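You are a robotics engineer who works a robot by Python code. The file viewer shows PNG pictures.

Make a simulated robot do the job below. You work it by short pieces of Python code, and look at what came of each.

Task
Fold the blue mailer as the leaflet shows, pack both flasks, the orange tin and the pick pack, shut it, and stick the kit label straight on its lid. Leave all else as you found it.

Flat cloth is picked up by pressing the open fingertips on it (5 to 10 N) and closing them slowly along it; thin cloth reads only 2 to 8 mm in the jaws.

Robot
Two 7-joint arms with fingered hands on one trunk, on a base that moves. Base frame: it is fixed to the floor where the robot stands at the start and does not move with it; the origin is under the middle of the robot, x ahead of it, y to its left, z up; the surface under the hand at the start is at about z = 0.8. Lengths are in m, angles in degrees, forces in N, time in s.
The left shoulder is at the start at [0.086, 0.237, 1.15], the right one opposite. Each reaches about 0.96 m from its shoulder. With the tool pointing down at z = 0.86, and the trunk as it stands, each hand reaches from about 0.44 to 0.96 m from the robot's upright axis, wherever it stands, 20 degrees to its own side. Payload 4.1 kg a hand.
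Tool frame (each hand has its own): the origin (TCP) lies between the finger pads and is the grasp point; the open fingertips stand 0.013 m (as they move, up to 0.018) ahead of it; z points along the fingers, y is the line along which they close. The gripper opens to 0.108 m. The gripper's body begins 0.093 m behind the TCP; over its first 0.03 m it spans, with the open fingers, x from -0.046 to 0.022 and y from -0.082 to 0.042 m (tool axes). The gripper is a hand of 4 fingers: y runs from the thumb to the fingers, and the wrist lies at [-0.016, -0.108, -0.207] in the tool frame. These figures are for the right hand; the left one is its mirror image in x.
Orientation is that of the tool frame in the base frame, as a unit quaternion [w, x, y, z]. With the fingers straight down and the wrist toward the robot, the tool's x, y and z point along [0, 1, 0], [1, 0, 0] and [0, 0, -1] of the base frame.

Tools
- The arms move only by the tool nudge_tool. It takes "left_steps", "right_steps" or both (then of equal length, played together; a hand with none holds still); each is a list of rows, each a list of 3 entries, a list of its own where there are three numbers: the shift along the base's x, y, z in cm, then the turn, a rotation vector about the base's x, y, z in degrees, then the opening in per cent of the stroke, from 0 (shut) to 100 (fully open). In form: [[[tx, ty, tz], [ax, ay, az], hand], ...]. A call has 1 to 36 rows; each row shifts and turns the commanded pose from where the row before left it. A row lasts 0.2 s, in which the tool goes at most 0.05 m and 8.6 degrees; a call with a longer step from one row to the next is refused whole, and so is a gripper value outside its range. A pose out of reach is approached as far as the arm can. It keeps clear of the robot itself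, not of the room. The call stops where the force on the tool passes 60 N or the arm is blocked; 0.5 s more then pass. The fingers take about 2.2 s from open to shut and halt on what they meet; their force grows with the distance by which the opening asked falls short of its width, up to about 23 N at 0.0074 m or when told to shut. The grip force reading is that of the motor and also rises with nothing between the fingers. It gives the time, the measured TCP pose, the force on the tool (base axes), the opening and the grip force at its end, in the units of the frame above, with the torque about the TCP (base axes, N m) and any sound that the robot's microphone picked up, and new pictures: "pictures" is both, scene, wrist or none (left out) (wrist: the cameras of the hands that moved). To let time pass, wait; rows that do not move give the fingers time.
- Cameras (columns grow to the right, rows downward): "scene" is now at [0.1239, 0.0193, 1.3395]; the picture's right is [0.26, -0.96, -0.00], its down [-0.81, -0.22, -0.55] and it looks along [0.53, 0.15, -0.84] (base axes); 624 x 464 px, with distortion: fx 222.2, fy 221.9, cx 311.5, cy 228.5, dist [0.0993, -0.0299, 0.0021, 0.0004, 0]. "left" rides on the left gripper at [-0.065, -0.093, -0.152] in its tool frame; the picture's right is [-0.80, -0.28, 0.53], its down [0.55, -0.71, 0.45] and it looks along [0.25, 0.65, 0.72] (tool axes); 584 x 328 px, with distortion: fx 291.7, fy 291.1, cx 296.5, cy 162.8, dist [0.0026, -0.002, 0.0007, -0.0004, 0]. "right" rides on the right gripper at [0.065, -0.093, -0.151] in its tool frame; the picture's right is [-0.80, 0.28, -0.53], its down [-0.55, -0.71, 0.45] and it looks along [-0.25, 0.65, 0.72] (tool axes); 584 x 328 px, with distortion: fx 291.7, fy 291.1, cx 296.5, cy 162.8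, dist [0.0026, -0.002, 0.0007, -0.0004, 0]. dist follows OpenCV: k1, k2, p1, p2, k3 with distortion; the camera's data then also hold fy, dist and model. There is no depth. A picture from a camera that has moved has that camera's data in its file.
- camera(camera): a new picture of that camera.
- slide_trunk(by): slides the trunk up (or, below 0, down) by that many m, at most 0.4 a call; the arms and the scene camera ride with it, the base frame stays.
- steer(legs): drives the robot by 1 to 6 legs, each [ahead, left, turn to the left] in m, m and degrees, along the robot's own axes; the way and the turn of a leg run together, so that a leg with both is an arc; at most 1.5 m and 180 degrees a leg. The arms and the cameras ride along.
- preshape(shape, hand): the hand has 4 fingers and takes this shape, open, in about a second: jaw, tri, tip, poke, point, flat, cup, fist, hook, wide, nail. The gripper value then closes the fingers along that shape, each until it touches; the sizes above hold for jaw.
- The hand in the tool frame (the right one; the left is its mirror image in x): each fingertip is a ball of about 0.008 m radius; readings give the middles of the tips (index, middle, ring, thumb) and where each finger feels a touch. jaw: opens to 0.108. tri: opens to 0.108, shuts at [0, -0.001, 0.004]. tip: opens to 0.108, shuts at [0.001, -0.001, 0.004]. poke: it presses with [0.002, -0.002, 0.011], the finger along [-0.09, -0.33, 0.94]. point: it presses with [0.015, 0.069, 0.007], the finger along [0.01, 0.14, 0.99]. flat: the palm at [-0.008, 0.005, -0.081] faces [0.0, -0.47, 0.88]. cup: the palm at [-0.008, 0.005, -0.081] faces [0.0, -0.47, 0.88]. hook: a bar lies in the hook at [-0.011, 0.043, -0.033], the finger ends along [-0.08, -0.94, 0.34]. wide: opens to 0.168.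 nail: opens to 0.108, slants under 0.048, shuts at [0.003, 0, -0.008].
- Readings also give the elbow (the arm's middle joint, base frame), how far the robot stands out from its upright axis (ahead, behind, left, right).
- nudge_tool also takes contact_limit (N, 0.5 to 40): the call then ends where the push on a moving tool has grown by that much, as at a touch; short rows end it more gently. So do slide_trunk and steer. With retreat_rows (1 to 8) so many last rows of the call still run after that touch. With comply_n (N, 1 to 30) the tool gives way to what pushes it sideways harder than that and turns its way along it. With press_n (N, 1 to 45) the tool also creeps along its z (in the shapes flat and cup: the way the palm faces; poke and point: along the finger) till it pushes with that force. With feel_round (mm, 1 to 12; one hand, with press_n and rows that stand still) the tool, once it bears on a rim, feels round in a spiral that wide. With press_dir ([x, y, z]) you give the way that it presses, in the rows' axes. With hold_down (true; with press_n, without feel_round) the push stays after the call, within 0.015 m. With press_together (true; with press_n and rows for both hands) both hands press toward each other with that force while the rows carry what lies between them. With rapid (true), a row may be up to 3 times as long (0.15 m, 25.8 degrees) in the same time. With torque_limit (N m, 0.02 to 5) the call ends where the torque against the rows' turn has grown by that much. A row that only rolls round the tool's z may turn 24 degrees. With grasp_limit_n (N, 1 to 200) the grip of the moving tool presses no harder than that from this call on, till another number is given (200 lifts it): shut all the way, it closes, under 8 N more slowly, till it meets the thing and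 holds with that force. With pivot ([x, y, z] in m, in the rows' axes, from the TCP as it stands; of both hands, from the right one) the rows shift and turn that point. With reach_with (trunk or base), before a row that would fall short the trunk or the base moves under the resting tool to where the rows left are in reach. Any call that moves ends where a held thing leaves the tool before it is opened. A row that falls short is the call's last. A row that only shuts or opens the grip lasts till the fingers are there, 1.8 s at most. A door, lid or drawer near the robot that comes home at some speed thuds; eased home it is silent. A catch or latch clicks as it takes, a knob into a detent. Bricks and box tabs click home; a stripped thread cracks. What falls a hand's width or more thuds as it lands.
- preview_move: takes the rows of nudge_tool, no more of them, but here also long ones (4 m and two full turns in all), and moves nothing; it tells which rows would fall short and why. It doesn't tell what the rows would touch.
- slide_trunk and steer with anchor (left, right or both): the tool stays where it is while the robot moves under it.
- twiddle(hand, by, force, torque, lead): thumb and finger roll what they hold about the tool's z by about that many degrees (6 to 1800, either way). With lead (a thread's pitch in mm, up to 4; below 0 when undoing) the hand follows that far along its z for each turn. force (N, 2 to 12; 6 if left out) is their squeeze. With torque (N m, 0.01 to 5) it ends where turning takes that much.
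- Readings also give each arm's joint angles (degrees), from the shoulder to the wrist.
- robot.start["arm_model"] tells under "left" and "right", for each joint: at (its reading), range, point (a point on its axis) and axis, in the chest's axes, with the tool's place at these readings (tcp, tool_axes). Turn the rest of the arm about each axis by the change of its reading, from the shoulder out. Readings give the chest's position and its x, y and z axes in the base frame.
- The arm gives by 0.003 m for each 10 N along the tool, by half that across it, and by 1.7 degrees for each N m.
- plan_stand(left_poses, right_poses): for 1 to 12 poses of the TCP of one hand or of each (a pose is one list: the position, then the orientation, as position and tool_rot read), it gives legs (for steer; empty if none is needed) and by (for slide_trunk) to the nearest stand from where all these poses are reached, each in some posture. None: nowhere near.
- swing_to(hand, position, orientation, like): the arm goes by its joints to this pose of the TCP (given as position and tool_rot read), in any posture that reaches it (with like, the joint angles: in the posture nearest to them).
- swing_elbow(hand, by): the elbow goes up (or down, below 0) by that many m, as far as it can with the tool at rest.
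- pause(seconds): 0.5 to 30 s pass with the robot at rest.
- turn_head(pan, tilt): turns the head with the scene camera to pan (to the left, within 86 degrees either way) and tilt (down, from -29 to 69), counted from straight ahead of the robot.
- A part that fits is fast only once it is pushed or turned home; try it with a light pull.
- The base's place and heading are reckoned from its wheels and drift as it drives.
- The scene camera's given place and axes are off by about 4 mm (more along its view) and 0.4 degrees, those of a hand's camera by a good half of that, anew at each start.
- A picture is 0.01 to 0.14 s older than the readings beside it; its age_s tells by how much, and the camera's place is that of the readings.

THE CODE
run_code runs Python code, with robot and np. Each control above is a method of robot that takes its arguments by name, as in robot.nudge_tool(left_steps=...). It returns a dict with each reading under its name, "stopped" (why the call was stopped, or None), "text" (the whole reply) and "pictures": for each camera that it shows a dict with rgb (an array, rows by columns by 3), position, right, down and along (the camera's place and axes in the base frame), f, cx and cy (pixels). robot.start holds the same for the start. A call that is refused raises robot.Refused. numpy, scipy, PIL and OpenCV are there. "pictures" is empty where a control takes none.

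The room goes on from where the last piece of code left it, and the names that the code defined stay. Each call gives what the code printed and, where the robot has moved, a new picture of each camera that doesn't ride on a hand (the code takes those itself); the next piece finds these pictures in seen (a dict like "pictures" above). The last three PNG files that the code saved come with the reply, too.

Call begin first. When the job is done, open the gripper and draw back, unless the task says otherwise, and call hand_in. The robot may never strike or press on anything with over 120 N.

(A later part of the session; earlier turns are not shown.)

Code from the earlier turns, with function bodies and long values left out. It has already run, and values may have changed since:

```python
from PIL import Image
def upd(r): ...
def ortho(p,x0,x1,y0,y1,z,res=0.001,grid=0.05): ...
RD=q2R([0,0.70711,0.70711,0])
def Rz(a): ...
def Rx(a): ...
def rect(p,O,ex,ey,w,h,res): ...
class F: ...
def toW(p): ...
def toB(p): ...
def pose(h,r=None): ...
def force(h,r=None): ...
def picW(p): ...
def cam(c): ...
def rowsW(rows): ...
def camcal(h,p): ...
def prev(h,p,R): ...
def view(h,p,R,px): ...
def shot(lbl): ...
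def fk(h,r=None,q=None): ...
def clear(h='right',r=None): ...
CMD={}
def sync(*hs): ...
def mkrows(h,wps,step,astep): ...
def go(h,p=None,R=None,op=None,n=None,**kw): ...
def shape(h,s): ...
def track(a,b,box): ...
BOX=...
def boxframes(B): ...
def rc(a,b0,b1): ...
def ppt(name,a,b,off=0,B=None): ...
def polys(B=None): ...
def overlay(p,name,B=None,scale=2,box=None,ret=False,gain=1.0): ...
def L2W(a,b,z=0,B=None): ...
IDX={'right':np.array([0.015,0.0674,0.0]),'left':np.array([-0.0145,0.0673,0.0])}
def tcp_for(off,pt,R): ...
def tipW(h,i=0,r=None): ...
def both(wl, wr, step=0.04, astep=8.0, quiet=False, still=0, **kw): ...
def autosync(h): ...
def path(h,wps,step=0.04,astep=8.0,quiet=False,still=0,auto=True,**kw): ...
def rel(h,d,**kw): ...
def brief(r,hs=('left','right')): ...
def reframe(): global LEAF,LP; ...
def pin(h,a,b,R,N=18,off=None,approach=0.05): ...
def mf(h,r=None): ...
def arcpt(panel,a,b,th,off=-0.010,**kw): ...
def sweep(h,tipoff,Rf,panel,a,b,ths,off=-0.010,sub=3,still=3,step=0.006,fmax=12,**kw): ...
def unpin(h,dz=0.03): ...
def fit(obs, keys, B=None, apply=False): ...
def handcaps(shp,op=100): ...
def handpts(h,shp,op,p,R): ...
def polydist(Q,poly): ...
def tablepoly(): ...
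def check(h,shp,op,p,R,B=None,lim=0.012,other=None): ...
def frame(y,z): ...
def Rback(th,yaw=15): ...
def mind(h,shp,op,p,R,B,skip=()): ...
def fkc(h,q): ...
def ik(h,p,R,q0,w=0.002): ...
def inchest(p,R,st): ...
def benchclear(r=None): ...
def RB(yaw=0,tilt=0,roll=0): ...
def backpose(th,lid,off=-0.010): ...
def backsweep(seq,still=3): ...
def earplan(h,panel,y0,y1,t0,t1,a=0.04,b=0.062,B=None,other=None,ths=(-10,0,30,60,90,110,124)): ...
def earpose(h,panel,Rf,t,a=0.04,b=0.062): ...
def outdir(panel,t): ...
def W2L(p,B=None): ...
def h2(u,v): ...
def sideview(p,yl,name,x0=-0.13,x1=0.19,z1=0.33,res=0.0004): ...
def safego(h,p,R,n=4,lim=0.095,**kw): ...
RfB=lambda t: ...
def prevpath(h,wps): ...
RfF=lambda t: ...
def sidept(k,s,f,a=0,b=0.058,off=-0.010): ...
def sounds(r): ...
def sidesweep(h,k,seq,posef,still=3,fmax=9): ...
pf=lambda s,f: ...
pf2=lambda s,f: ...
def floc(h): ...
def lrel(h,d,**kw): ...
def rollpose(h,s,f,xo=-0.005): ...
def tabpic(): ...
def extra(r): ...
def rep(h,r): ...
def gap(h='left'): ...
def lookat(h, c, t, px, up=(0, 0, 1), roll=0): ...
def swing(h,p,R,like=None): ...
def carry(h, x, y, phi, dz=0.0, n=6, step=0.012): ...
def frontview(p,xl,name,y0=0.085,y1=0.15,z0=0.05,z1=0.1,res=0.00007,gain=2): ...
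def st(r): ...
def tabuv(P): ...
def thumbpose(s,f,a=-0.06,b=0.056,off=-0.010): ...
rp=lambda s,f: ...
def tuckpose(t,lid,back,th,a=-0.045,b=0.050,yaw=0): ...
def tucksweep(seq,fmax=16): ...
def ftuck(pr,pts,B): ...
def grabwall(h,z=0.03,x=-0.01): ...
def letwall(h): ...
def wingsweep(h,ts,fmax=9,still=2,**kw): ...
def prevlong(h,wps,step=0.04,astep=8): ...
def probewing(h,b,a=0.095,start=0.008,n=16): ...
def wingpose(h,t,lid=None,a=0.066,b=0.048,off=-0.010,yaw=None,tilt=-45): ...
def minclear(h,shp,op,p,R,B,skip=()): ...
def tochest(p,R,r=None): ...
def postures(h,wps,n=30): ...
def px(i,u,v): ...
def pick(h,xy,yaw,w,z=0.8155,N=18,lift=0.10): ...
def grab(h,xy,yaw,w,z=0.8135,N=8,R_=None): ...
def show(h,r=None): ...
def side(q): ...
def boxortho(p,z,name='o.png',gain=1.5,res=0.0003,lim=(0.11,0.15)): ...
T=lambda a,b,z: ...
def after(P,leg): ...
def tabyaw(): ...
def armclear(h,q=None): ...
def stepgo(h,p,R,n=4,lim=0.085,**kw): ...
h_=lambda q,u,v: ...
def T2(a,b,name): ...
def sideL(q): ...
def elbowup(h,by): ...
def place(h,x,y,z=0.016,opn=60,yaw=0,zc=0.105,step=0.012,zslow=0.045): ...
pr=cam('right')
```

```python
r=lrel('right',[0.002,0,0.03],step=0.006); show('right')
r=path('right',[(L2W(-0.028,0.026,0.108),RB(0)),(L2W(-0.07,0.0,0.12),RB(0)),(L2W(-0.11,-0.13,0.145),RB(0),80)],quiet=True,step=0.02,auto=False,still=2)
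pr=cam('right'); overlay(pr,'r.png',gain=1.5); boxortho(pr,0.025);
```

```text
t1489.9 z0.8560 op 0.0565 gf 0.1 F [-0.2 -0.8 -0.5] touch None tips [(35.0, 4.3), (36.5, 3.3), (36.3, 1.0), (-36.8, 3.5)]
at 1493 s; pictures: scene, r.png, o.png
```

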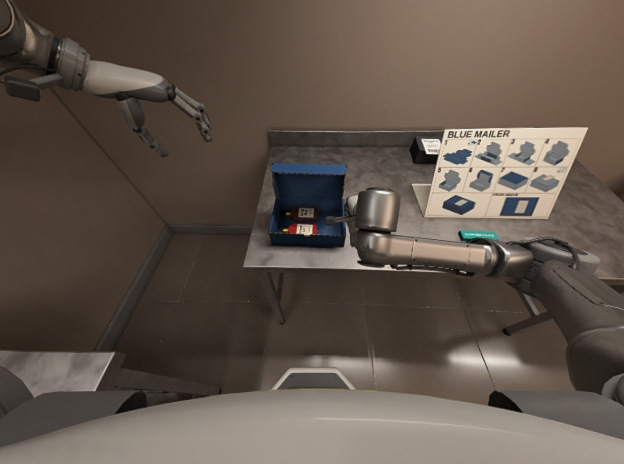

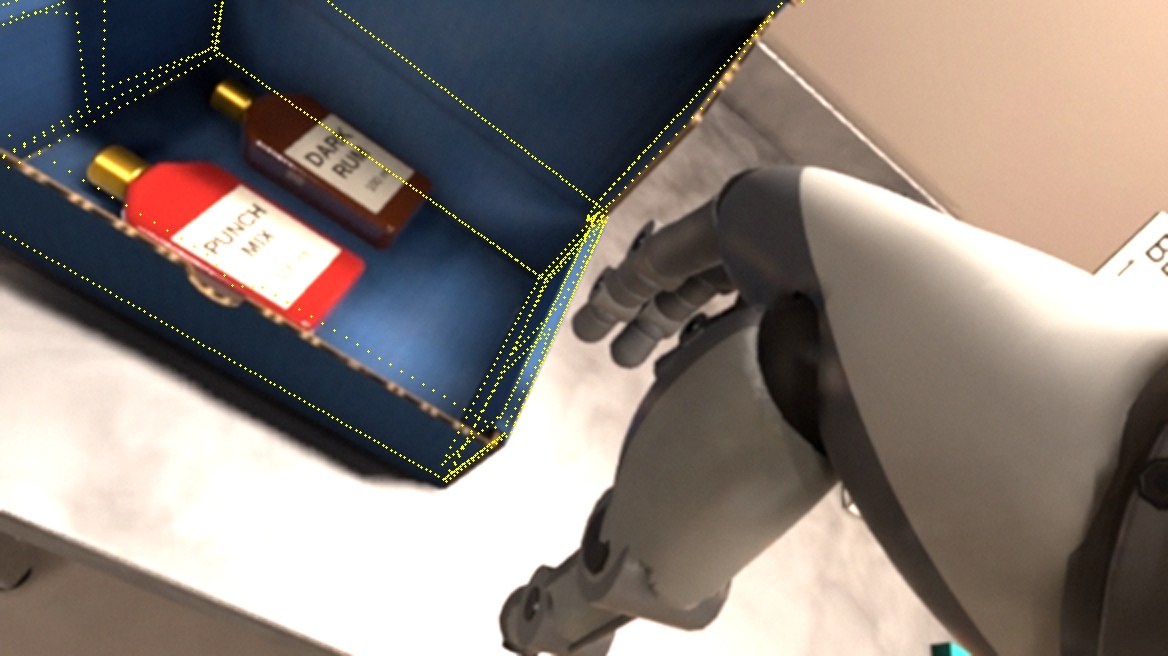

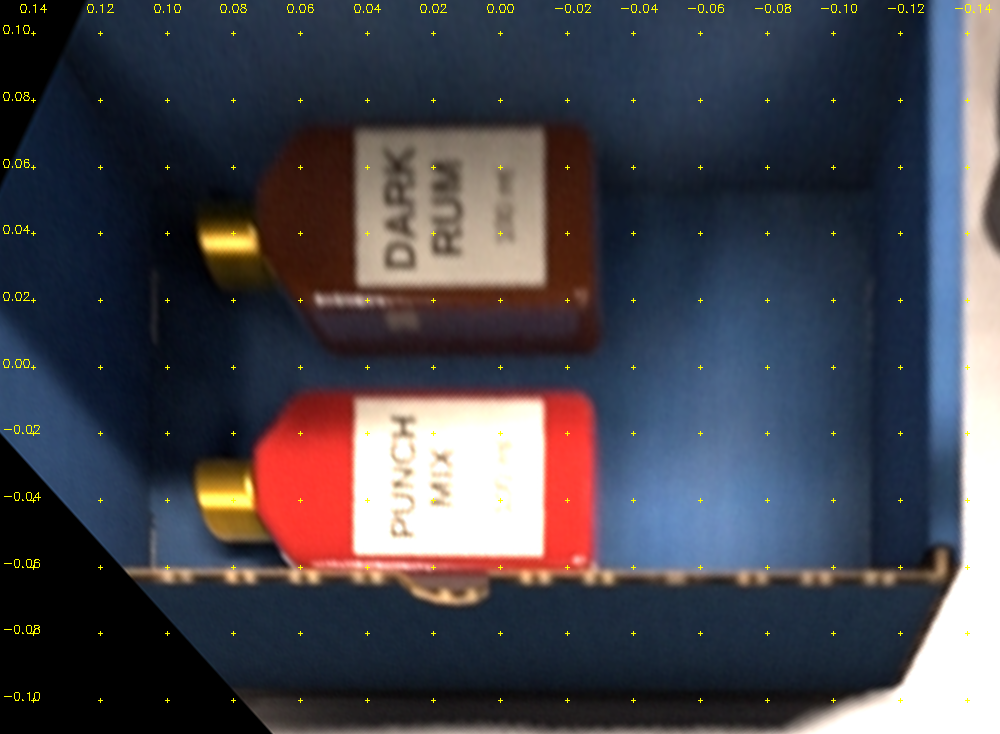

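```python
o=fit([(pr,(497,442),'front',-0.122,0.0745),(pr,(445,488),'base',-0.124,-0.0815),(pr,(596,210),'lid',-0.114,0.0),(pr,(215,298),'front',0.0,0.0635),(pr,(214,52),'base',0.1155,0.080)],['x','y','phi','front'],apply=True)
for yaw in (0,10,15,22,30):
  for x in (-0.02,-0.01):
    print(yaw,x,[(round(m[0]*1000),m[1]) for m in [minclear('right','jaw',60,L2W(x,-0.065,z),RB(yaw),BOX,skip=('base',)) for z in (0.017,0.05,0.09,0.105)]])
stepgo('right',[0.53,-0.47,0.92],RD,n=3)
q=cam('right'); a=ortho(q,0.48,0.60,-0.49,-0.37,0.819,res=0.0003,grid=0.02); Image.fromarray(a).save('o.png')
```

```text
{'x': 0.6393, 'y': 0.0191, 'phi': -2.4158, 'front': 86.659} res mm [1.5 1.6 2.8 1.6 4.1]
0 -0.02 [(4, 'iR/ring0'), (-5, 'wR/ring0'), (-6, 'wR/palm'), (-7, 'wR/palm')]
0 -0.01 [(-1, 'wR/palm'), (-9, 'wR/palm'), (-9, 'wR/palm'), (-8, 'wR/palm')]
10 -0.02 [(5, 'wR/palm'), (-3, 'wR/palm'), (-4, 'wR/palm'), (-4, 'wR/palm')]
10 -0.01 [(-1, 'wR/palm'), (-4, 'wR/palm'), (-5, 'wR/palm'), (-4, 'wR/palm')]
15 -0.02 [(5, 'wR/palm'), (-1, 'wR/palm'), (-1, 'wR/palm'), (-1, 'wR/palm')]
15 -0.01 [(1, 'wR/palm'), (-3, 'wR/palm'), (-3, 'wR/palm'), (-2, 'wR/palm')]
22 -0.02 [(7, 'wR/palm'), (2, 'wR/palm'), (1, 'wR/palm'), (2, 'wR/palm')]
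22 -0.01 [(4, 'wR/palm'), (-1, 'wR/palm'), (-2, 'wR/palm'), (0, 'wR/palm')]
30 -0.02 [(10, 'wR/palm'), (5, 'wR/palm'), (3, 'wR/palm'), (4, 'wR/palm')]
30 -0.01 [(5, 'wR/palm'), (0, 'wR/palm'), (-1, 'wR/palm'), (2, 'wR/palm')]
{'box': 0.446, 'leaf': 0.348, 'wall': 0.716, 'low': 0.284} [14.6, 90.0, -46.3, 121.6, 34.2, -39.4, 65.4]
at 1498 s; pictures: scene, o.png
```

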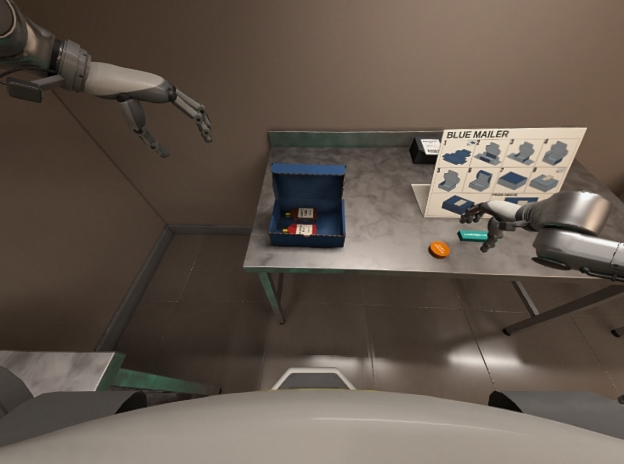

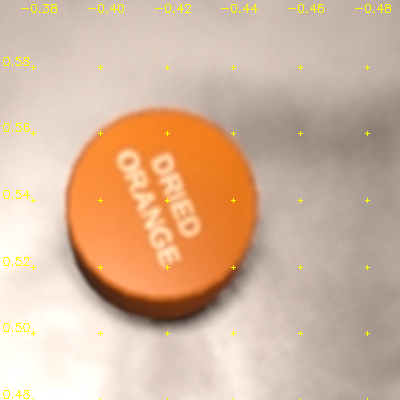

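```python
def RL(yaw,rho): return Rz(BOX['phi']+yaw)*Rx(-rho)*RD
for yaw,rho in ((5,10),(12,10),(12,7),(20,8)):
  for x in (-0.02,-0.012):
    print(yaw,rho,x,[(round(m[0]*1000),m[1]) for m in [minclear('right','jaw',60,L2W(x,-0.064,z),RL(yaw,rho),BOX,skip=('base',)) for z in (0.017,0.05,0.09,0.105)]])
r=shape('right','tri'); print(r['right_fingertips'])
r=go('right',op=58,n=2,still=5,quiet=True); print(r['right_fingertips'],r['right_opening'])
```

```text
5 10 -0.02 [(7, 'front/thumb0'), (13, 'wR/palm'), (12, 'wR/ring1'), (11, 'wR/ring1')]
5 10 -0.012 [(14, 'wR/palm'), (12, 'wR/palm'), (12, 'wR/palm'), (12, 'wR/ring1')]
12 10 -0.02 [(6, 'front/thumb0'), (15, 'front/thumb1'), (15, 'wR/palm'), (16, 'wR/palm')]
12 10 -0.012 [(14, 'front/thumb0'), (15, 'wR/palm'), (15, 'wR/palm'), (16, 'wR/palm')]
12 7 -0.02 [(7, 'front/thumb0'), (11, 'wR/palm'), (10, 'wR/palm'), (10, 'wR/palm')]
12 7 -0.012 [(12, 'wR/palm'), (10, 'wR/palm'), (9, 'wR/palm'), (10, 'wR/palm')]
20 8 -0.02 [(7, 'front/thumb0'), (16, 'wR/palm'), (15, 'wR/palm'), (16, 'wR/palm')]
20 8 -0.012 [(15, 'front/thumb0'), (14, 'wR/palm'), (14, 'wR/palm'), (15, 'wR/palm')]
[[0.009, 0.0602, 0.0036], [-0.0085, 0.0616, 0.0041], [-0.0271, -0.008, -0.0565], [-0.0071, -0.0607, 0.0025]]
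[[0.009, 0.0388, 0.0055], [-0.0093, 0.0386, 0.0037], [-0.0268, -0.0073, -0.0604], [-0.0044, -0.0387, 0.0036]] 0.0631
at 1502 s; pictures: scene
```

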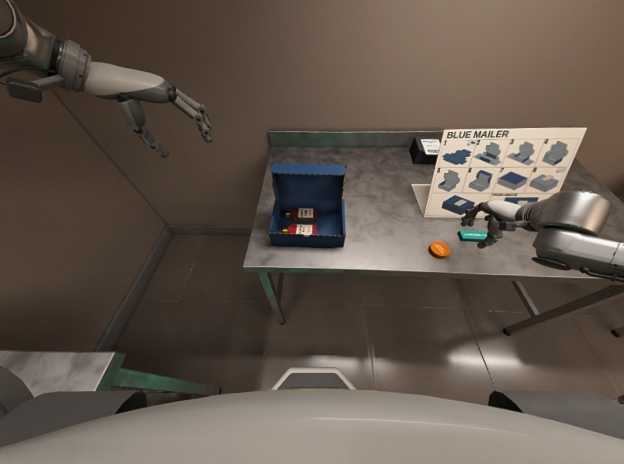

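```python
Rt=RL(12,7); c=np.array([0.5385,-0.4185,0.81])-Rt.apply([-0.002,0,0.004])
grab('right',c[:2],0,0.057,z=0.8135,N=6,R_=Rt)
ims=[side(cam('right'))]
r=rel('right',[0,0,0.008],step=0.004,auto=False,quiet=True); show('right')
r=upd(robot.pause(seconds=2)); show('right'); ims.append(side(cam('right')))
r=go('right',[0.565,-0.19,0.823],quiet=True,auto=False,step=0.014,astep=3); show('right'); ims.append(side(cam('right'))); print(armclear('right'),r['right_joint angles'])
Image.fromarray(np.hstack(ims)).save('c.png')
```

```text
down [ 0.5383 -0.4167  0.8142] [-0.9 -0.1  0.2] True
t1509.7 z0.8145 op 0.0505 gf 5.7 F [0.2 0.1 0.6] touch [(25.5, 6.8), (27.2, 3.9), None, (-30.8, 2.9)] tips [(29.1, 4.2), (33.6, 4.6), (-6.6, -63.7), (-36.5, 2.8)]  
t1511.0 z0.8212 op 0.0507 gf 6.3 F [ 0.4  0.6 -1.6] touch [(23.5, 5.4), (27.2, 4.3), None, (-30.1, 3.3)] tips [(29.1, 3.9), (32.2, 3.8), (-5.0, -71.8), (-36.5, 2.8)]  
t1513.0 z0.8212 op 0.0506 gf 6.3 F [-0.1 -0.  -0.2] touch [(24.3, 5.1), (26.1, 4.0), None, (-31.2, 1.6)] tips [(29.1, 3.9), (32.2, 3.8), (-5.0, -71.8), (-36.5, 2.8)]  
t1517.0 z0.8231 op 0.0506 gf 5.9 F [ 1.1  0.8 -0.7] touch [(23.6, 4.6), (26.0, 4.3), None, (-31.5, 2.8)] tips [(29.1, 3.9), (32.2, 3.8), (-5.0, -71.8), (-36.5, 2.8)]  
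{'box': 0.16, 'leaf': 0.362, 'wall': 0.683, 'low': 0.188} [29.4, 45.9, -61.5, 117.5, 10.8, -75.6, 63.1]
at 1517 s; pictures: scene, c.png
```

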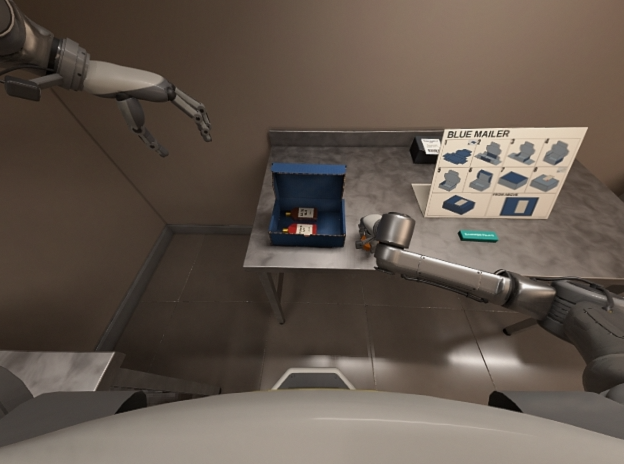

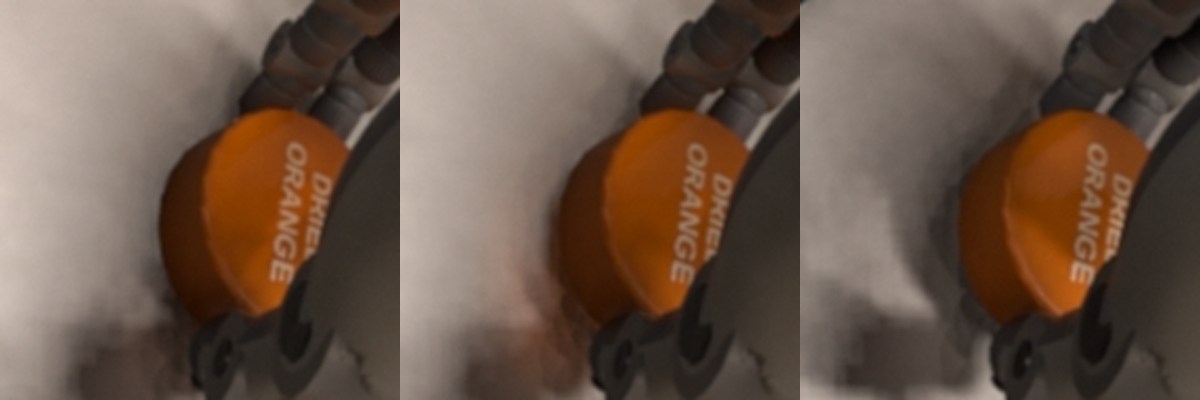

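```python
def place2(h,R_,off,x,y,z,opn,zc=0.105,step=0.012,zslow=0.045):
    c=CMD[h][0].copy(); P=lambda a,b,zz: (L2W(a,b,zz)-R_.apply(off)*[1,1,0],R_)
    legs=[[(np.array([c[0],c[1],0.8+zc]),R_)],[P(-0.085,-0.13,zc),P(-0.06,y,zc),P(min(x,-0.03),y,zc-0.003)],[P(x,y,0.088),P(x,y,max(zslow,z+0.008))]]
    for w in legs:
        r=path(h,w,step=step,quiet=True,auto=False); show(h)
        if r['stopped']: return False
    r=go(h,*P(x,y,z-0.004),quiet=True,step=0.003,contact_limit=2.5,auto=False); show(h); print(W2L(pose(h)[0]))
    if W2L(pose(h)[0])[2]>z+0.005: print('stopped high'); return False
    r=go(h,op=opn,n=1,still=3,auto=False,quiet=True); show(h)
    return True
ok=place2('right',Rt,[-0.004,-0.003,0],-0.013,-0.065,0.0165,58)
pr=cam('right'); overlay(pr,'r.png',gain=1.4)
```

```text
t1518.9 z0.9048 op 0.0506 gf 6.0 F [-0.2 -0.8  0.4] touch [(24.5, 5.7), (27.4, 4.3), None, (-30.7, 2.8)] tips [(29.1, 3.9), (32.2, 3.8), (-5.0, -71.8), (-36.5, 2.8)]  
t1523.6 z0.9030 op 0.0506 gf 6.0 F [ 0.6 -0.2 -0.8] touch [(23.2, 4.6), (25.2, 3.9), None, (-31.4, 2.5)] tips [(29.5, 4.4), (32.2, 3.8), (-5.0, -71.8), (-36.5, 2.8)]  
t1525.3 z0.8457 op 0.0506 gf 6.0 F [ 0.5  0.6 -1.3] touch [(22.5, 4.4), (25.8, 3.4), None, (-31.3, 2.9)] tips [(29.5, 4.4), (32.2, 3.8), (-5.0, -71.8), (-36.5, 2.8)]  
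t1528.0 z0.8184 op 0.0499 gf 5.8 F [-0.9  0.5  1.2] touch [(24.9, 6.9), (25.7, 3.8), None, (-31.4, 2.6)] tips [(27.7, 3.7), (32.2, 3.8), (-5.0, -71.8), (-36.5, 2.8)] stopped in row 11 (right hand): the force on the tool changed by as much as was asked; the commanded pose now lies on the row's line, as far along as the tool got 
[-0.0106 -0.0612  0.0184]
t1529.9 z0.8184 op 0.0639 gf 0.0 F [-0.4 -0.2  0.8] touch [(41.6, 13.3), None, None, None] tips [(39.4, 5.1), (38.3, 3.6), (-7.7, -59.9), (-39.5, 2.9)]
at 1530 s; pictures: scene, r.png
```

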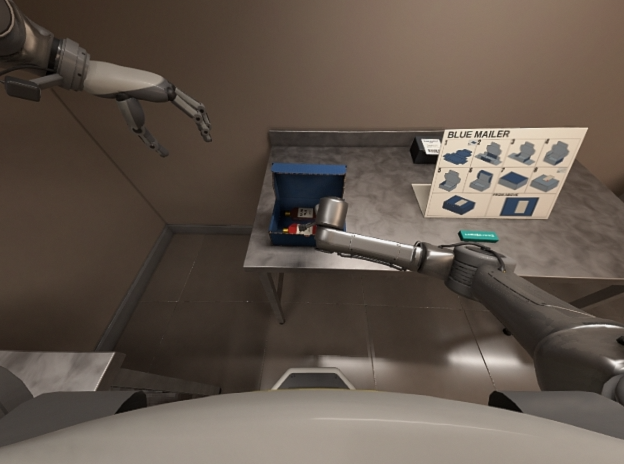

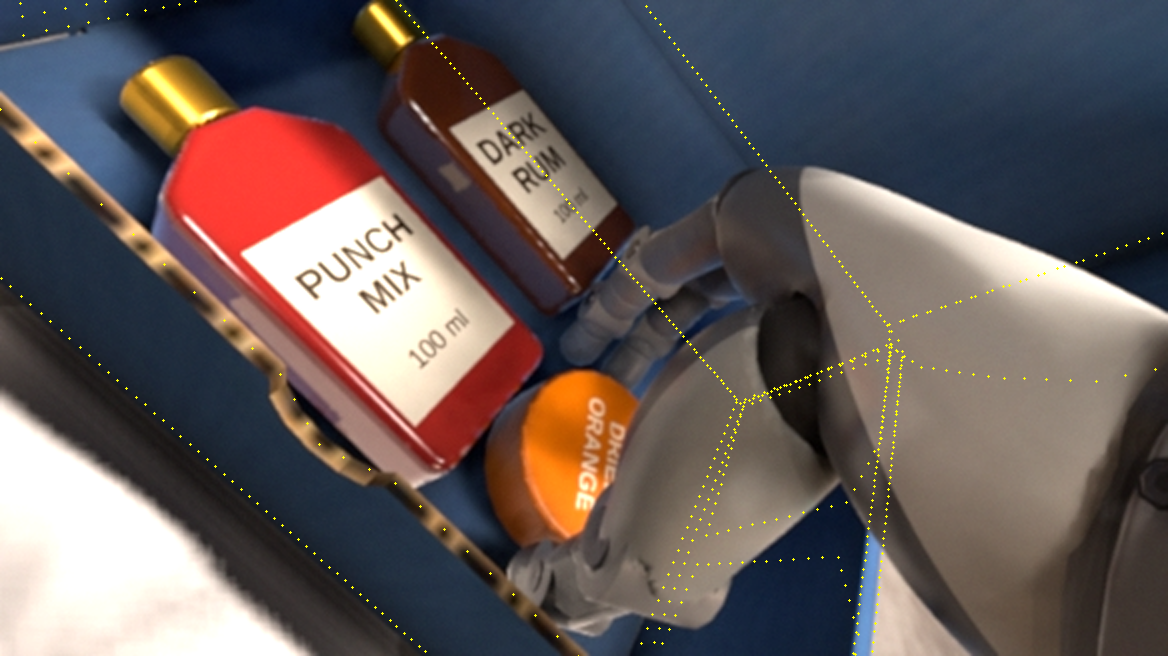

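```python
r=lrel('right',[0,0,0.03],step=0.008); 
r=path('right',[(L2W(-0.02,-0.06,0.105),Rt),(L2W(-0.07,-0.07,0.12),Rt),(L2W(-0.11,-0.14,0.14),RB(0))],quiet=True,step=0.02,auto=False)
shape('right','jaw')
pr=cam('right'); boxortho(pr,0.023,'o2.png')
stepgo('right',[0.52,-0.62,0.92],RD,n=4)
q=cam('right'); a=ortho(q,0.54,0.66,-0.65,-0.48,0.816,res=0.0003,grid=0.02); Image.fromarray(a).save('o.png')
```

```text
{'box': 0.582, 'leaf': 0.35, 'wall': 0.725, 'low': 0.282} [-2.8, 93.1, -25.8, 105.6, 64.5, -27.1, 30.9]
at 1541 s; pictures: scene, o2.png, o.png
```

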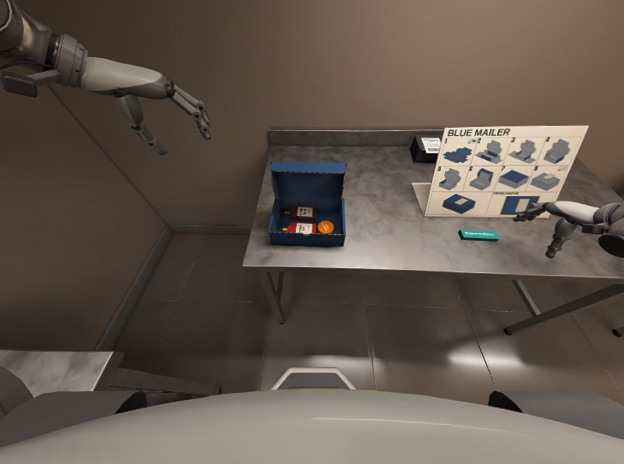

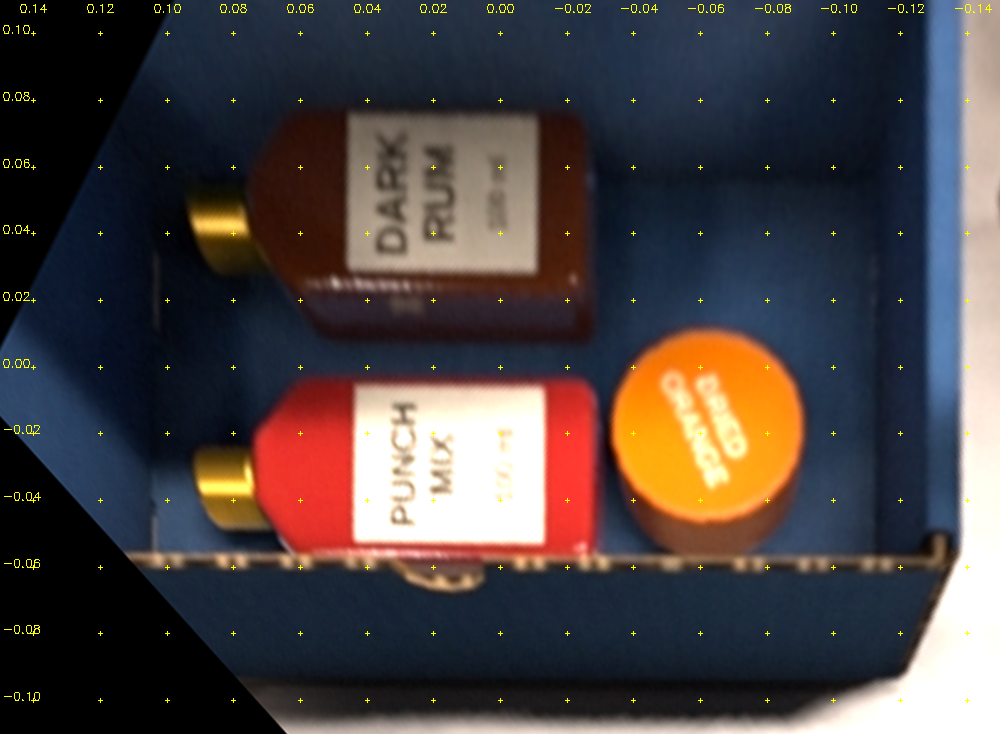

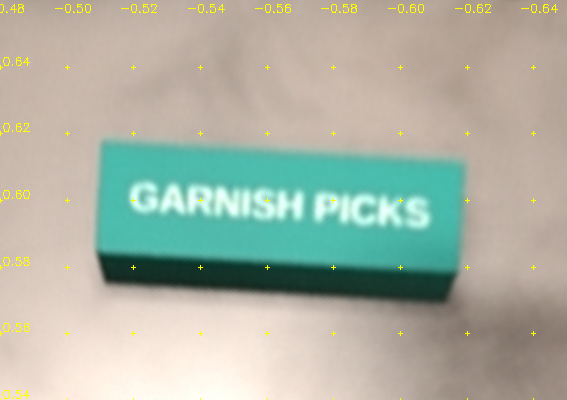

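```python
shape('right','tri')
go('right',op=50,n=1,still=3,quiet=True)
grab('right',(0.598,-0.563),-3.4,0.033,z=0.813,N=5); print(armclear('right'))
ims=[side(cam('right'))]
r=rel('right',[0,0,0.010],step=0.004,auto=False,quiet=True); show('right')
r=upd(robot.pause(seconds=1.5)); show('right'); ims.append(side(cam('right')))
r=go('right',[0.57,-0.21,0.825],RB(0),quiet=True,auto=False,step=0.016,astep=3); show('right'); ims.append(side(cam('right'))); print(armclear('right'),r['right_joint angles'])
Image.fromarray(np.hstack(ims)).save('c.png')
```

```text
down [ 0.6014 -0.5643  0.8135] [-0.4 -0.3 -0.2] False
t1551.0 z0.8140 op 0.0296 gf 4.5 F [-0.   0.   0.3] touch [(14.3, 3.4), (12.9, 3.9), None, (-19.9, 3.0)] tips [(19.9, 4.7), (21.1, 3.6), (-7.1, -65.8), (-25.8, 3.3)]  
{'box': 0.487, 'leaf': 0.238, 'wall': 0.648, 'low': 0.179}
t1552.0 z0.8223 op 0.0293 gf 5.0 F [ 0.2 -0.4 -0.8] touch [(14.1, 3.5), (14.5, 4.0), None, (-20.2, 2.5)] tips [(19.9, 4.7), (21.1, 3.6), (-4.8, -69.8), (-25.8, 3.3)]  
t1553.5 z0.8221 op 0.0293 gf 5.0 F [-0.   0.  -0.3] touch [(14.6, 4.0), (14.0, 4.0), None, (-19.8, 3.0)] tips [(19.9, 4.7), (21.1, 3.6), (-4.8, -69.8), (-25.8, 3.3)]  
t1559.1 z0.8245 op 0.0293 gf 4.8 F [-0.3  0.7 -0.5] touch [(14.4, 4.3), (14.4, 3.0), None, (-20.5, 3.9)] tips [(19.9, 4.7), (21.1, 3.6), (-4.8, -69.8), (-25.8, 3.3)]  
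{'box': 0.178, 'leaf': 0.342, 'wall': 0.679, 'low': 0.173} [20.1, 40.7, -46.6, 117.3, 10.0, -78.8, 62.7]
at 1559 s; pictures: scene, c.png
```

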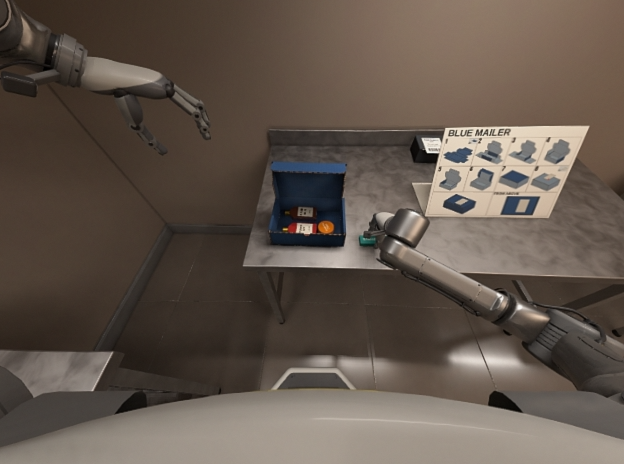

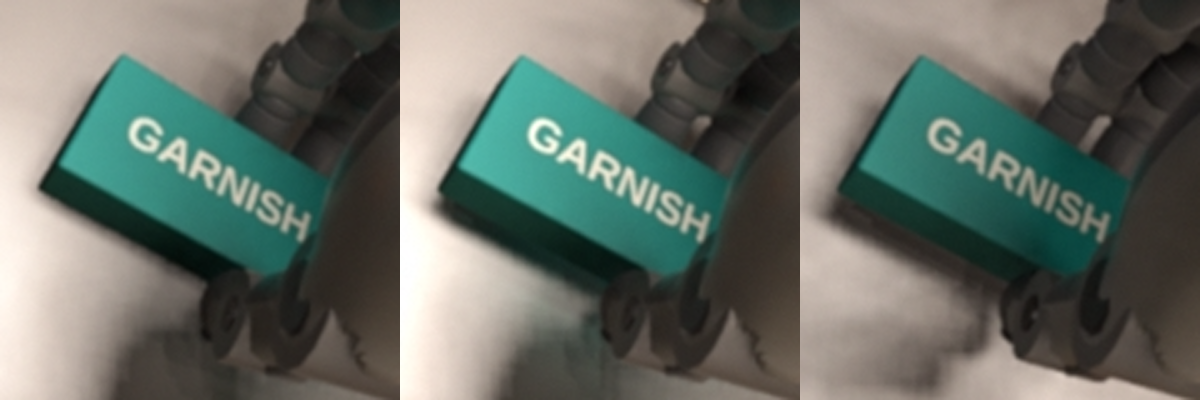

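```python
print(check('right','jaw',40,L2W(-0.023,0.018,0.04),RB(0),lim=0.015))
ok=place2('right',RB(0),[0,-0.003,0],-0.026,0.018,0.039,40,zslow=0.055)
if ok:
    r=lrel('right',[0,0,0.025],step=0.008)
    r=path('right',[(L2W(-0.028,0.018,0.105),RB(0)),(L2W(-0.07,0.0,0.12),RB(0)),(L2W(-0.11,-0.13,0.145),RB(0))],quiet=True,step=0.02,auto=False)
pr=cam('right'); overlay(pr,'r.png',gain=1.4); boxortho(pr,0.041);
```

```text
front/thumb0 12
t1561.0 z0.9049 op 0.0293 gf 4.8 F [-1.1 -0.2 -0.6] touch [(14.2, 4.0), (14.3, 3.5), None, (-20.4, 3.8)] tips [(19.9, 4.7), (21.1, 3.6), (-4.8, -69.8), (-25.8, 3.3)]  
t1566.4 z0.9004 op 0.0293 gf 5.2 F [ 0.1 -0.5 -0.9] touch [(13.7, 4.4), (14.0, 3.5), None, (-19.9, 3.3)] tips [(19.9, 4.7), (21.1, 3.6), (-4.8, -69.8), (-25.8, 3.3)]  
t1567.7 z0.8527 op 0.0293 gf 5.4 F [ 0.4 -0.7 -0.1] touch [(13.6, 3.3), (14.4, 4.2), None, (-20.2, 3.5)] tips [(19.9, 4.7), (21.1, 3.6), (-4.8, -69.8), (-25.8, 3.3)]  
t1569.6 z0.8413 op 0.0293 gf 5.3 F [1.1 0.3 0.4] touch [(13.8, 4.1), (14.0, 4.4), None, (-20.3, 3.0)] tips [(19.9, 4.7), (21.1, 3.6), (-4.8, -69.8), (-25.8, 3.3)] stopped in row 7 (right hand): the force on the tool changed by as much as was asked; the commanded pose now lies on the row's line, as far along as the tool got 
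[-0.0247  0.0169  0.0413]
t1571.3 z0.8411 op 0.0423 gf 0.0 F [ 0.  -0.1  0.2] touch None tips [(29.1, 4.4), (28.9, 4.7), (-7.4, -60.1), (-30.4, 3.7)]
at 1575 s; pictures: scene, r.png, o.png
```

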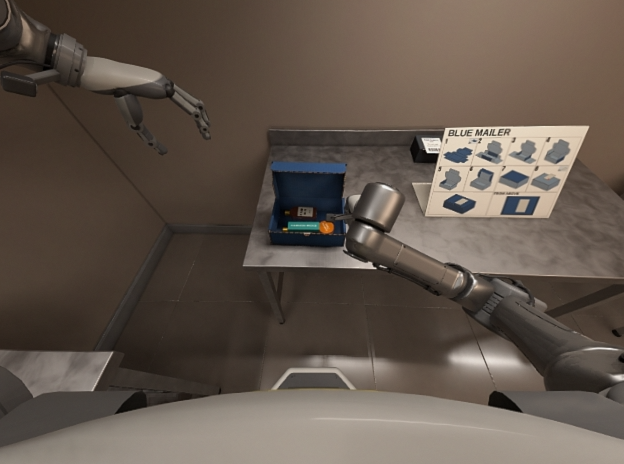

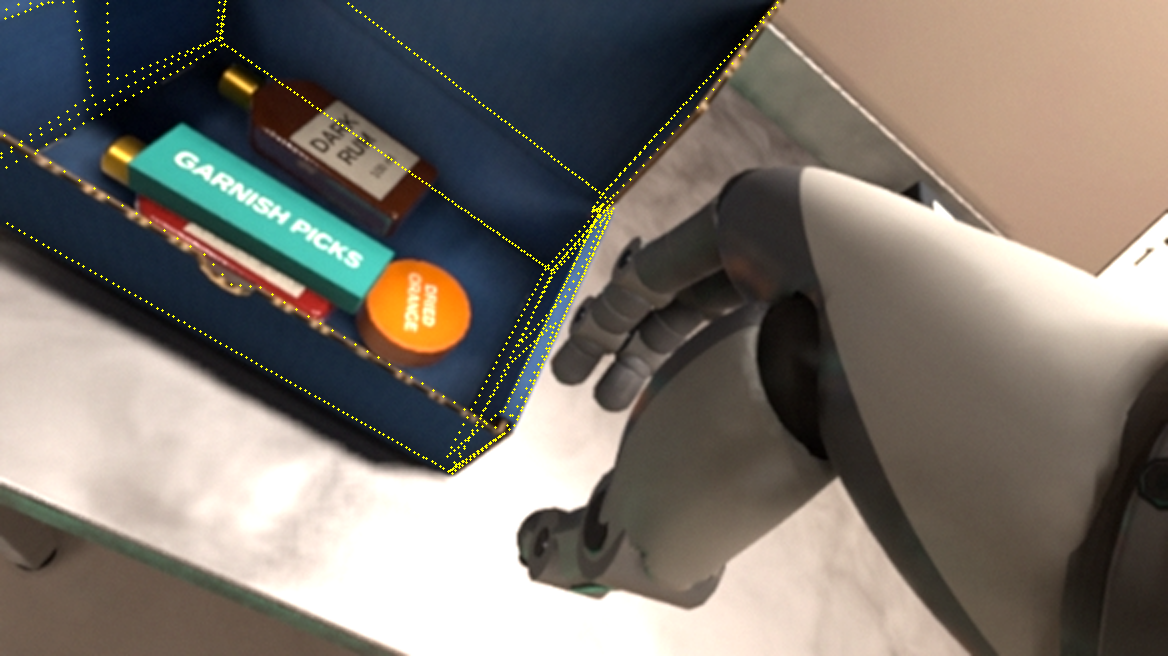

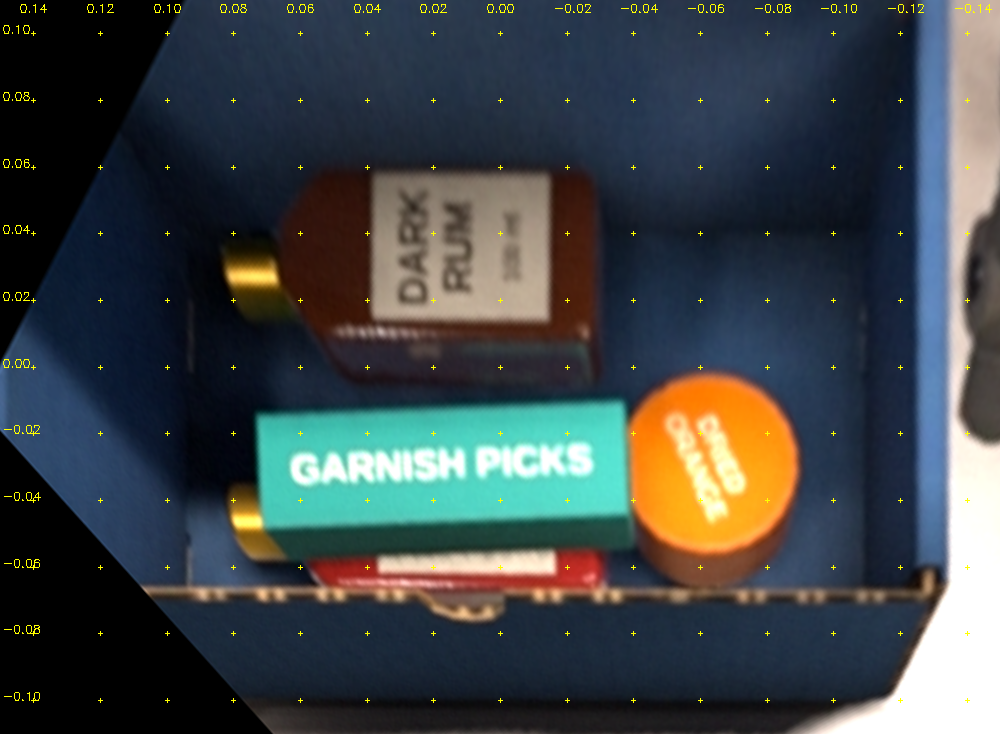

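```python
def Bst(al,t,back=90,**kw): return dict(BOX,back=back,lid=180-back-al,tuck=t,**kw)
YP=0.02
def lidF(al,back=90,d=0.135,off=-0.0105): return ppt('lid',YP,d,off,Bst(al,72,back))
def closepose(al,tilt,op=100,back=90,d=0.135,off=-0.0105):
    R=RB(0,tilt); fo=np.array([0,0.008+0.053*op/100,0.004])
    return tcp_for(fo,lidF(al,back,d,off),R),R,op
def tuckin(al,t,back=90,b=0.045,d=0.135):
    B=Bst(al,t,back); F=lidF(al,back,d); Th=ppt('tuck',YP,b,-0.0115,B); v=W2L(F)-W2L(Th); L=np.hypot(v[0],v[2])
    tilt=-np.degrees(np.arctan2(v[2],v[0])); op=float((L-0.016)/0.106*100)
    return closepose(al,tilt,op,back,d)
for al,tilt in [(85,0),(70,0),(55,0),(40,-5),(30,-12)]:
    p_,R_,op=closepose(al,tilt,back=88); print(al,W2L(p_),check('right','jaw',op,p_,R_,B=Bst(al,72,88)))
for al,t in [(29,68),(29,85),(29,103),(24,103),(19,103),(16,102)]:
    p_,R_,op=tuckin(al,t); B=Bst(al,t); print(al,t,W2L(p_),round(op),np.round((Rz(BOX['phi']).inv()*R_*RD.inv()).as_rotvec(degrees=True)),'tip',W2L(ppt('tuck',0,0.069,-0.0013,B))[[0,2]],check('right','jaw',op,p_,R_,B=B))
print('front top inner',W2L(ppt('front',0.05,0.0745,0.0013)))
for yaw,tilt,roll in [(-90,-15,0),(-80,-15,0),(-70,-10,0),(-80,-10,10),(-90,-10,10)]:
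    R_=RB(yaw,tilt,roll); p_=tcp_for(IDX['left'],L2W(0.094,0.03,0.055),R_); pr_=tuckin(24,103)
    print(yaw,tilt,roll,p_+R_.apply([0.016,-0.108,-0.207]),check('left','point',100,p_,R_,B=Bst(24,103),other=('right','jaw',pr_[2],pr_[0],pr_[1])))
```

```text
85 [0.0218 0.02   0.2169] lid/index1 -6, tuck/index1 -5, lid/index2 -3, lid/mid2 1, tuck/index2 1, lid/ring1 1, lid/ring2 1, tuck/ring1 2, tuck/ring2 4, lid/mid1 5, tuck/mid1 7, tuck/index0 7, tuck/mid2 8, lid/index0 9
70 [-0.0132  0.02    0.2119] lid/index1 -0, tuck/index1 1, lid/index2 1, lid/mid2 1, lid/ring2 2, tuck/index2 4, lid/ring1 6, tuck/ring1 8, lid/mid1 9, tuck/ring2 9, tuck/mid1 11
55 [-0.0457  0.02    0.1981] lid/index2 1, lid/mid2 1, lid/ring2 3, lid/index1 4, tuck/index1 7, tuck/index2 8, lid/ring1 11
40 [-0.0736  0.02    0.1709] lid/index2 1, lid/mid2 1, lid/ring2 4, lid/index1 6, tuck/index1 9, tuck/index2 11
30 [-0.088   0.02    0.1453] lid/index2 1, lid/mid2 1, lid/ring2 4, lid/index1 7, tuck/index1 10, tuck/index2 12
29 68 [-0.0658  0.02    0.147 ] 50 [  0. -15.  -0.] tip [-0.1103  0.1112] lid/index2 0, lid/mid2 0, tuck/thumb2 2, lid/ring2 3, lid/index1 9
29 85 [-0.0628  0.02    0.141 ] 47 [  0. -26.  -0.] tip [-0.0955  0.0971] lid/index2 0, lid/mid2 0, tuck/thumb2 2, lid/ring2 3, lid/index1 7, tuck/index1 11
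29 103 [-0.0579  0.02    0.1359] 43 [  0. -39.   0.] tip [-0.0761  0.0876] lid/index2 0, lid/mid2 0, lid/ring2 2, tuck/thumb2 2, lid/index1 5, tuck/index1 8, tuck/index2 10, lid/ring1 11
24 103 [-0.0625  0.02    0.1236] 43 [  0. -44.   0.] tip [-0.0764  0.0739] lid/index2 0, lid/mid2 0, lid/ring2 2, tuck/thumb2 2, lid/index1 5, tuck/index1 8, tuck/index2 10, lid/ring1 11
19 103 [-0.0659  0.02    0.1108] 43 [ -0. -49.   0.] tip [-0.0755  0.0601] front/thumb2 -0, lid/index2 0, lid/mid2 0, lid/ring2 2, tuck/thumb2 2, lid/index1 5, tuck/index1 8, tuck/index2 10, lid/ring1 11
16 102 [-0.0678  0.02    0.1033] 43 [ -0. -51.   0.] tip [-0.0755  0.052 ] front/thumb2 -8, lid/index2 0, lid/mid2 0, lid/ring2 2, tuck/thumb2 2, lid/index1 5, front/thumb1 7, tuck/index1 8, tuck/index2 10, lid/ring1 11
front top inner [-0.0845  0.05    0.0764]
-90 -15 0 [0.7743 0.2665 1.0096] back/index1 -0, lid/index1 1, back/thumb0 1, back/index2 1, sL/thumb0 2, back/thumb1 3, ebL/thumb0 3, lid/thumb1 4, back/thumb2 5, pL/thumb0 5, lid/thumb0 5, lid/index2 5, wL/thumb0 6, lid/thumb2 6, wL/thumb1 7, sL/thumb1 7, ebL/thumb1 8, lid/index0 9, back/index0 9, iL/thumb0 9, pL/thumb1 10, iL/thumb1 12
-80 -15 0 [0.7353 0.2701 1.0096] sL/thumb0 -12, back/thumb0 -11, pL/thumb0 -11, back/thumb1 -9, lid/thumb1 -9, ebL/thumb0 -8, wL/thumb1 -7, sL/thumb1 -6, pL/thumb1 -5, back/thumb2 -5, wL/thumb0 -5, lid/thumb0 -5, iL/thumb0 -4, ebL/thumb1 -4, lid/thumb2 -3, iL/thumb1 -3, back/index1 -1, lid/index1 -0, back/index2 1, lid/index2 5, lid/index0 7, back/index0 7
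-70 -10 0 [0.7005 0.2532 1.0284] lid/thumb1 -12, lid/thumb2 -10, lid/thumb0 -9, wL/thumb0 -9, back/thumb2 -9, back/thumb1 -7, wL/thumb1 -6, pL/thumb0 -6, sL/thumb0 -4, iL/thumb0 -4, back/index1 -2, pL/thumb1 -2, lid/index1 -1, iL/thumb1 -1, back/mid1 -0, back/index2 0, ebL/thumb0 0, lid/mid1 0, back/mid2 1, lid/mid2 2, sL/thumb1 2, back/thumb0 2, lid/index2 4, wL/mid2 5, ebL/thumb1 6, wL/mid1 6, lid/index0 7, back/index0 8, pL/mid2 8, back/mid0 8, lid/mid0 9, iL/mid2 9, pL/mid1 10, iL/mid1 10, sL/mid2 11, ebL/mid2 12
-80 -10 10 [0.7674 0.2546 1.0269] back/thumb1 -2, lid/thumb1 -2, back/thumb0 -1, sL/thumb0 -1, back/thumb2 -0, lid/thumb2 0, pL/thumb0 0, lid/thumb0 1, back/index2 2, wL/thumb0 2, back/index1 2, ebL/thumb0 2, wL/thumb1 3, lid/index1 4, iL/thumb0 4, pL/thumb1 5, sL/thumb1 5, lid/index2 7, iL/thumb1 7, ebL/thumb1 7
-90 -10 10 [0.8034 0.251  1.0205] back/index2 2, back/index1 3, lid/index1 5, back/thumb1 7, lid/index2 7, lid/thumb1 8, back/thumb2 9, back/thumb0 9, lid/thumb2 10, sL/thumb0 10, lid/thumb0 11, ebL/thumb0 12
at 1575 s; pictures: none, as the robot has not moved
```

```python
stepgo('right',[0.50,-0.2,1.0],Rz(10)*RD,n=2)
r=upd(robot.steer(legs=[[0.09,0,0]])); print(r['stopped'], r['robot x, y, heading']); reframe()
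RS=RB(-92,-10,8); ps=tcp_for(IDX['left'],L2W(0.094,0.03,0.055),RS)
print('left'); oL=postures('left',[(ps+[-0.05,0.15,0.12],RS),(ps+[0.02,0.05,0.08],RS),(ps+[0.02,0,0],RS),(ps,RS)],n=25)
print('right'); wr=[(closepose(85,0,back=88)[0]+[0,0,0.07],RB(0))]+[closepose(a,t,back=88)[:2] for a,t in [(85,0),(55,0),(30,-12)]]+[tuckin(*x)[:2] for x in [(29,85),(29,101),(20,101)]]+[closepose(8,-25)[:2],closepose(0,-20)[:2]]
oR=postures('right',wr,n=25)
if oR: print(np.round(oR[0][1]))
```

```text
{'box': 0.292, 'leaf': 0.459, 'wall': 0.746, 'low': 0.179} [22.2, 35.4, -26.2, 144.4, 26.0, -108.0, 45.5]
None [-0.2724, 0.1246, 23.1]
box [0.5488 0.019  0.    ] -2.7158000000000015 {'corner': array([0.385 , 0.2269, 0.8   ]), 'backleft': array([1.0782, 0.218 , 0.8   ]), 'frontright': array([ 0.3709, -0.4946,  0.8   ]), 'bench': array([0.1372, 0.5215, 0.8   ]), 'rum': array([ 0.4309, -0.2838,  0.82  ]), 'tin': array([ 0.4526, -0.4243,  0.82  ]), 'picks': array([ 0.5091, -0.5741,  0.82  ]), 'punch': array([ 0.6865, -0.2992,  0.8145]), 'labFR': array([ 0.8896, -0.5795,  0.8711]), 'labFL': array([ 0.8963, -0.5047,  0.871 ]), 'labBR': array([ 1.005 , -0.5866,  0.8733]), 'labBL': array([ 1.0113, -0.5109,  0.8733]), 'disp': array([ 0.9313, -0.4845,  0.8016]), 'punchdir': array([ 0.7065, -0.2534,  0.8147])}
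left
margin 34 [ 50.  56. -42.  84. 118. -81. -62.] [ 53.  31. -47.  64. 104. -74. -66.] elbow [0.34 0.5  1.16] [0.4  0.37 1.09]
margin 30 [ 68.  61. -90.  67. -29.  69.  84.] [ 61.  33. -81.  42. -39.  67.  85.] elbow [0.36 0.5  1.24] [0.42 0.36 1.12]
margin 8 [ 98.   5. 139.  85.  90. 107.  20.] [ 81. -10. 128.  63. 118. 101.  41.] elbow [0.47 0.16 1.3 ] [0.44 0.11 1.16]
margin 6 [  96.    5.  134.   60.  -79. -109. -136.] [  81.   -7.  118.   39.  -53.  -98. -116.] elbow [0.47 0.17 1.28] [0.44 0.13 1.17]
margin 3 [ 102.   46. -143.   68. -161.  -65. -114.] [  88.   23. -139.   44. -155.  -63. -109.] elbow [0.43 0.38 1.38] [0.47 0.26 1.25]
right
margin 5 [ 112.   34.  -97.  101. -107.   69.  -81.] [ 105.   -5. -121.  113. -135.   91.  -20.] elbow [ 0.44 -0.27  1.44] [ 0.43 -0.05  1.31]
[[ 112.   34.  -97.  101. -107.   69.  -81.]
 [ 105.   31.  -99.  101. -115.   69.  -76.]
 [ 108.   27. -102.  111. -117.   72.  -62.]
 [ 113.    9. -113.  117. -128.   80.  -33.]
 [ 116.   -1. -121.  115. -133.   89.  -21.]
 [ 114.  -10. -125.  112. -134.   99.  -14.]
 [ 107.  -17. -130.  107. -136.  110.  -10.]
 [ 107.   -8. -122.  113. -135.   95.  -17.]
 [ 105.   -5. -121.  113. -135.   91.  -20.]]
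at 1579 s; pictures: scene
```

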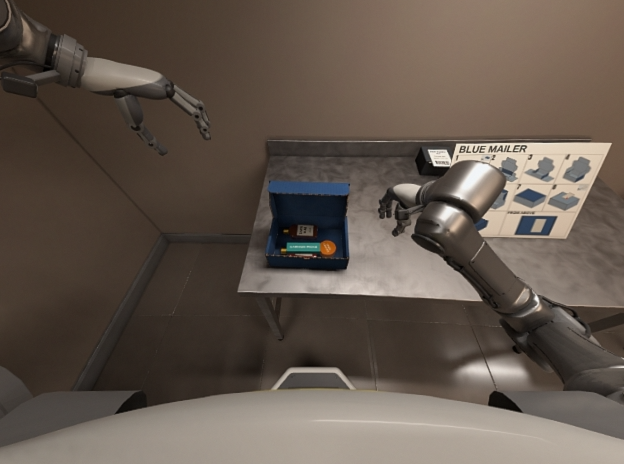

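```python
def closepose(al,tilt,op=100,back=90,d=0.135,off=-0.0105,yaw=None):
    yaw=YAW if yaw is None else yaw
    R=RB(yaw,tilt); fo=np.array([0.009 if yaw>0 else 0,0.008+0.053*op/100,0.004])
    return tcp_for(fo,lidF(al,back,d,off),R),R,op
def tuckin(al,t,back=90,b=0.045,d=0.135):
    B=Bst(al,t,back); F=lidF(al,back,d); Th=ppt('tuck',YP,b,-0.011,B); v=W2L(F)-W2L(Th)
    s=np.sin(np.radians(YAW)); c=np.cos(np.radians(YAW)); hx=(v[0]+0.011*s)/c   # index sits 0.011 to the thumb's left
    L=np.hypot(hx,v[2]); tilt=-np.degrees(np.arctan2(v[2],hx)); op=float((L-0.016)/0.106*100)
    return closepose(al,tilt,op,back,d)
def closeseq(): return [(closepose(85,0,back=88)[0]+[0,0,0.07],RB(YAW))]+[closepose(a,t,back=88)[:2] for a,t in [(85,0),(55,0),(30,-12)]]+[tuckin(*x)[:2] for x in [(29,85),(29,101),(20,101)]]+[closepose(8,-25)[:2],closepose(0,-20)[:2]]
for YP,YAW in [(0.0,25),(0.0,35),(-0.03,25)]:
    print(YP,YAW); oR=postures('right',closeseq(),n=16)
    for x in [(29,101),(20,101)]:
        p_,R_,op=tuckin(*x); print(round(op),check('right','jaw',op,p_,R_,B=Bst(*x),lim=0.008),W2L(p_+R_.apply([-0.002,-0.008-0.053*op/100,0.003])))
```

```text
0.0 25
margin 9 [ 82.  49. -77. 127.  52. -75.  80.] [  1.  16. -55. 128. -23. -68.  38.] elbow [ 0.43 -0.41  1.29] [ 0.09 -0.32  0.89]
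margin 0 [ 105.   49.  -95.  107. -108.   54. -112.] [ 109.   -3. -137.  129. -164.   87.  -14.] elbow [ 0.42 -0.37  1.42] [ 0.43 -0.06  1.33]
51 lid/index2 0, tuck/thumb2 1, lid/mid2 4, lid/index1 6 [-0.0807 -0.0351  0.1151]
50 lid/index2 0, tuck/thumb2 1, front/thumb2 3, lid/mid2 3, lid/index1 6, lid/ring2 8 [-0.0845 -0.0321  0.0892]
0.0 35
margin 7 [ 73.  48. -66. 126.  54. -75.  62.] [ 30.  42. -81. 129. -19. -64.  73.] elbow [ 0.42 -0.43  1.24] [ 0.26 -0.45  1.01]
58 tuck/thumb2 0, lid/index2 0, lid/mid2 6, lid/index1 6 [-0.0806 -0.0478  0.1151]
55 tuck/thumb2 0, lid/index2 0, front/thumb2 3, lid/mid2 4, lid/index1 7 [-0.0844 -0.0433  0.0893]
-0.03 25
51 lid/index2 0, tuck/thumb2 1, lid/mid2 4, lid/index1 6 [-0.0807 -0.0651  0.1151]
50 lid/index2 0, tuck/thumb2 1, front/thumb2 3, lid/mid2 3, lid/index1 6, lid/ring2 8 [-0.0845 -0.0621  0.0892]
at 1579 s; pictures: none, as the robot has not moved
```

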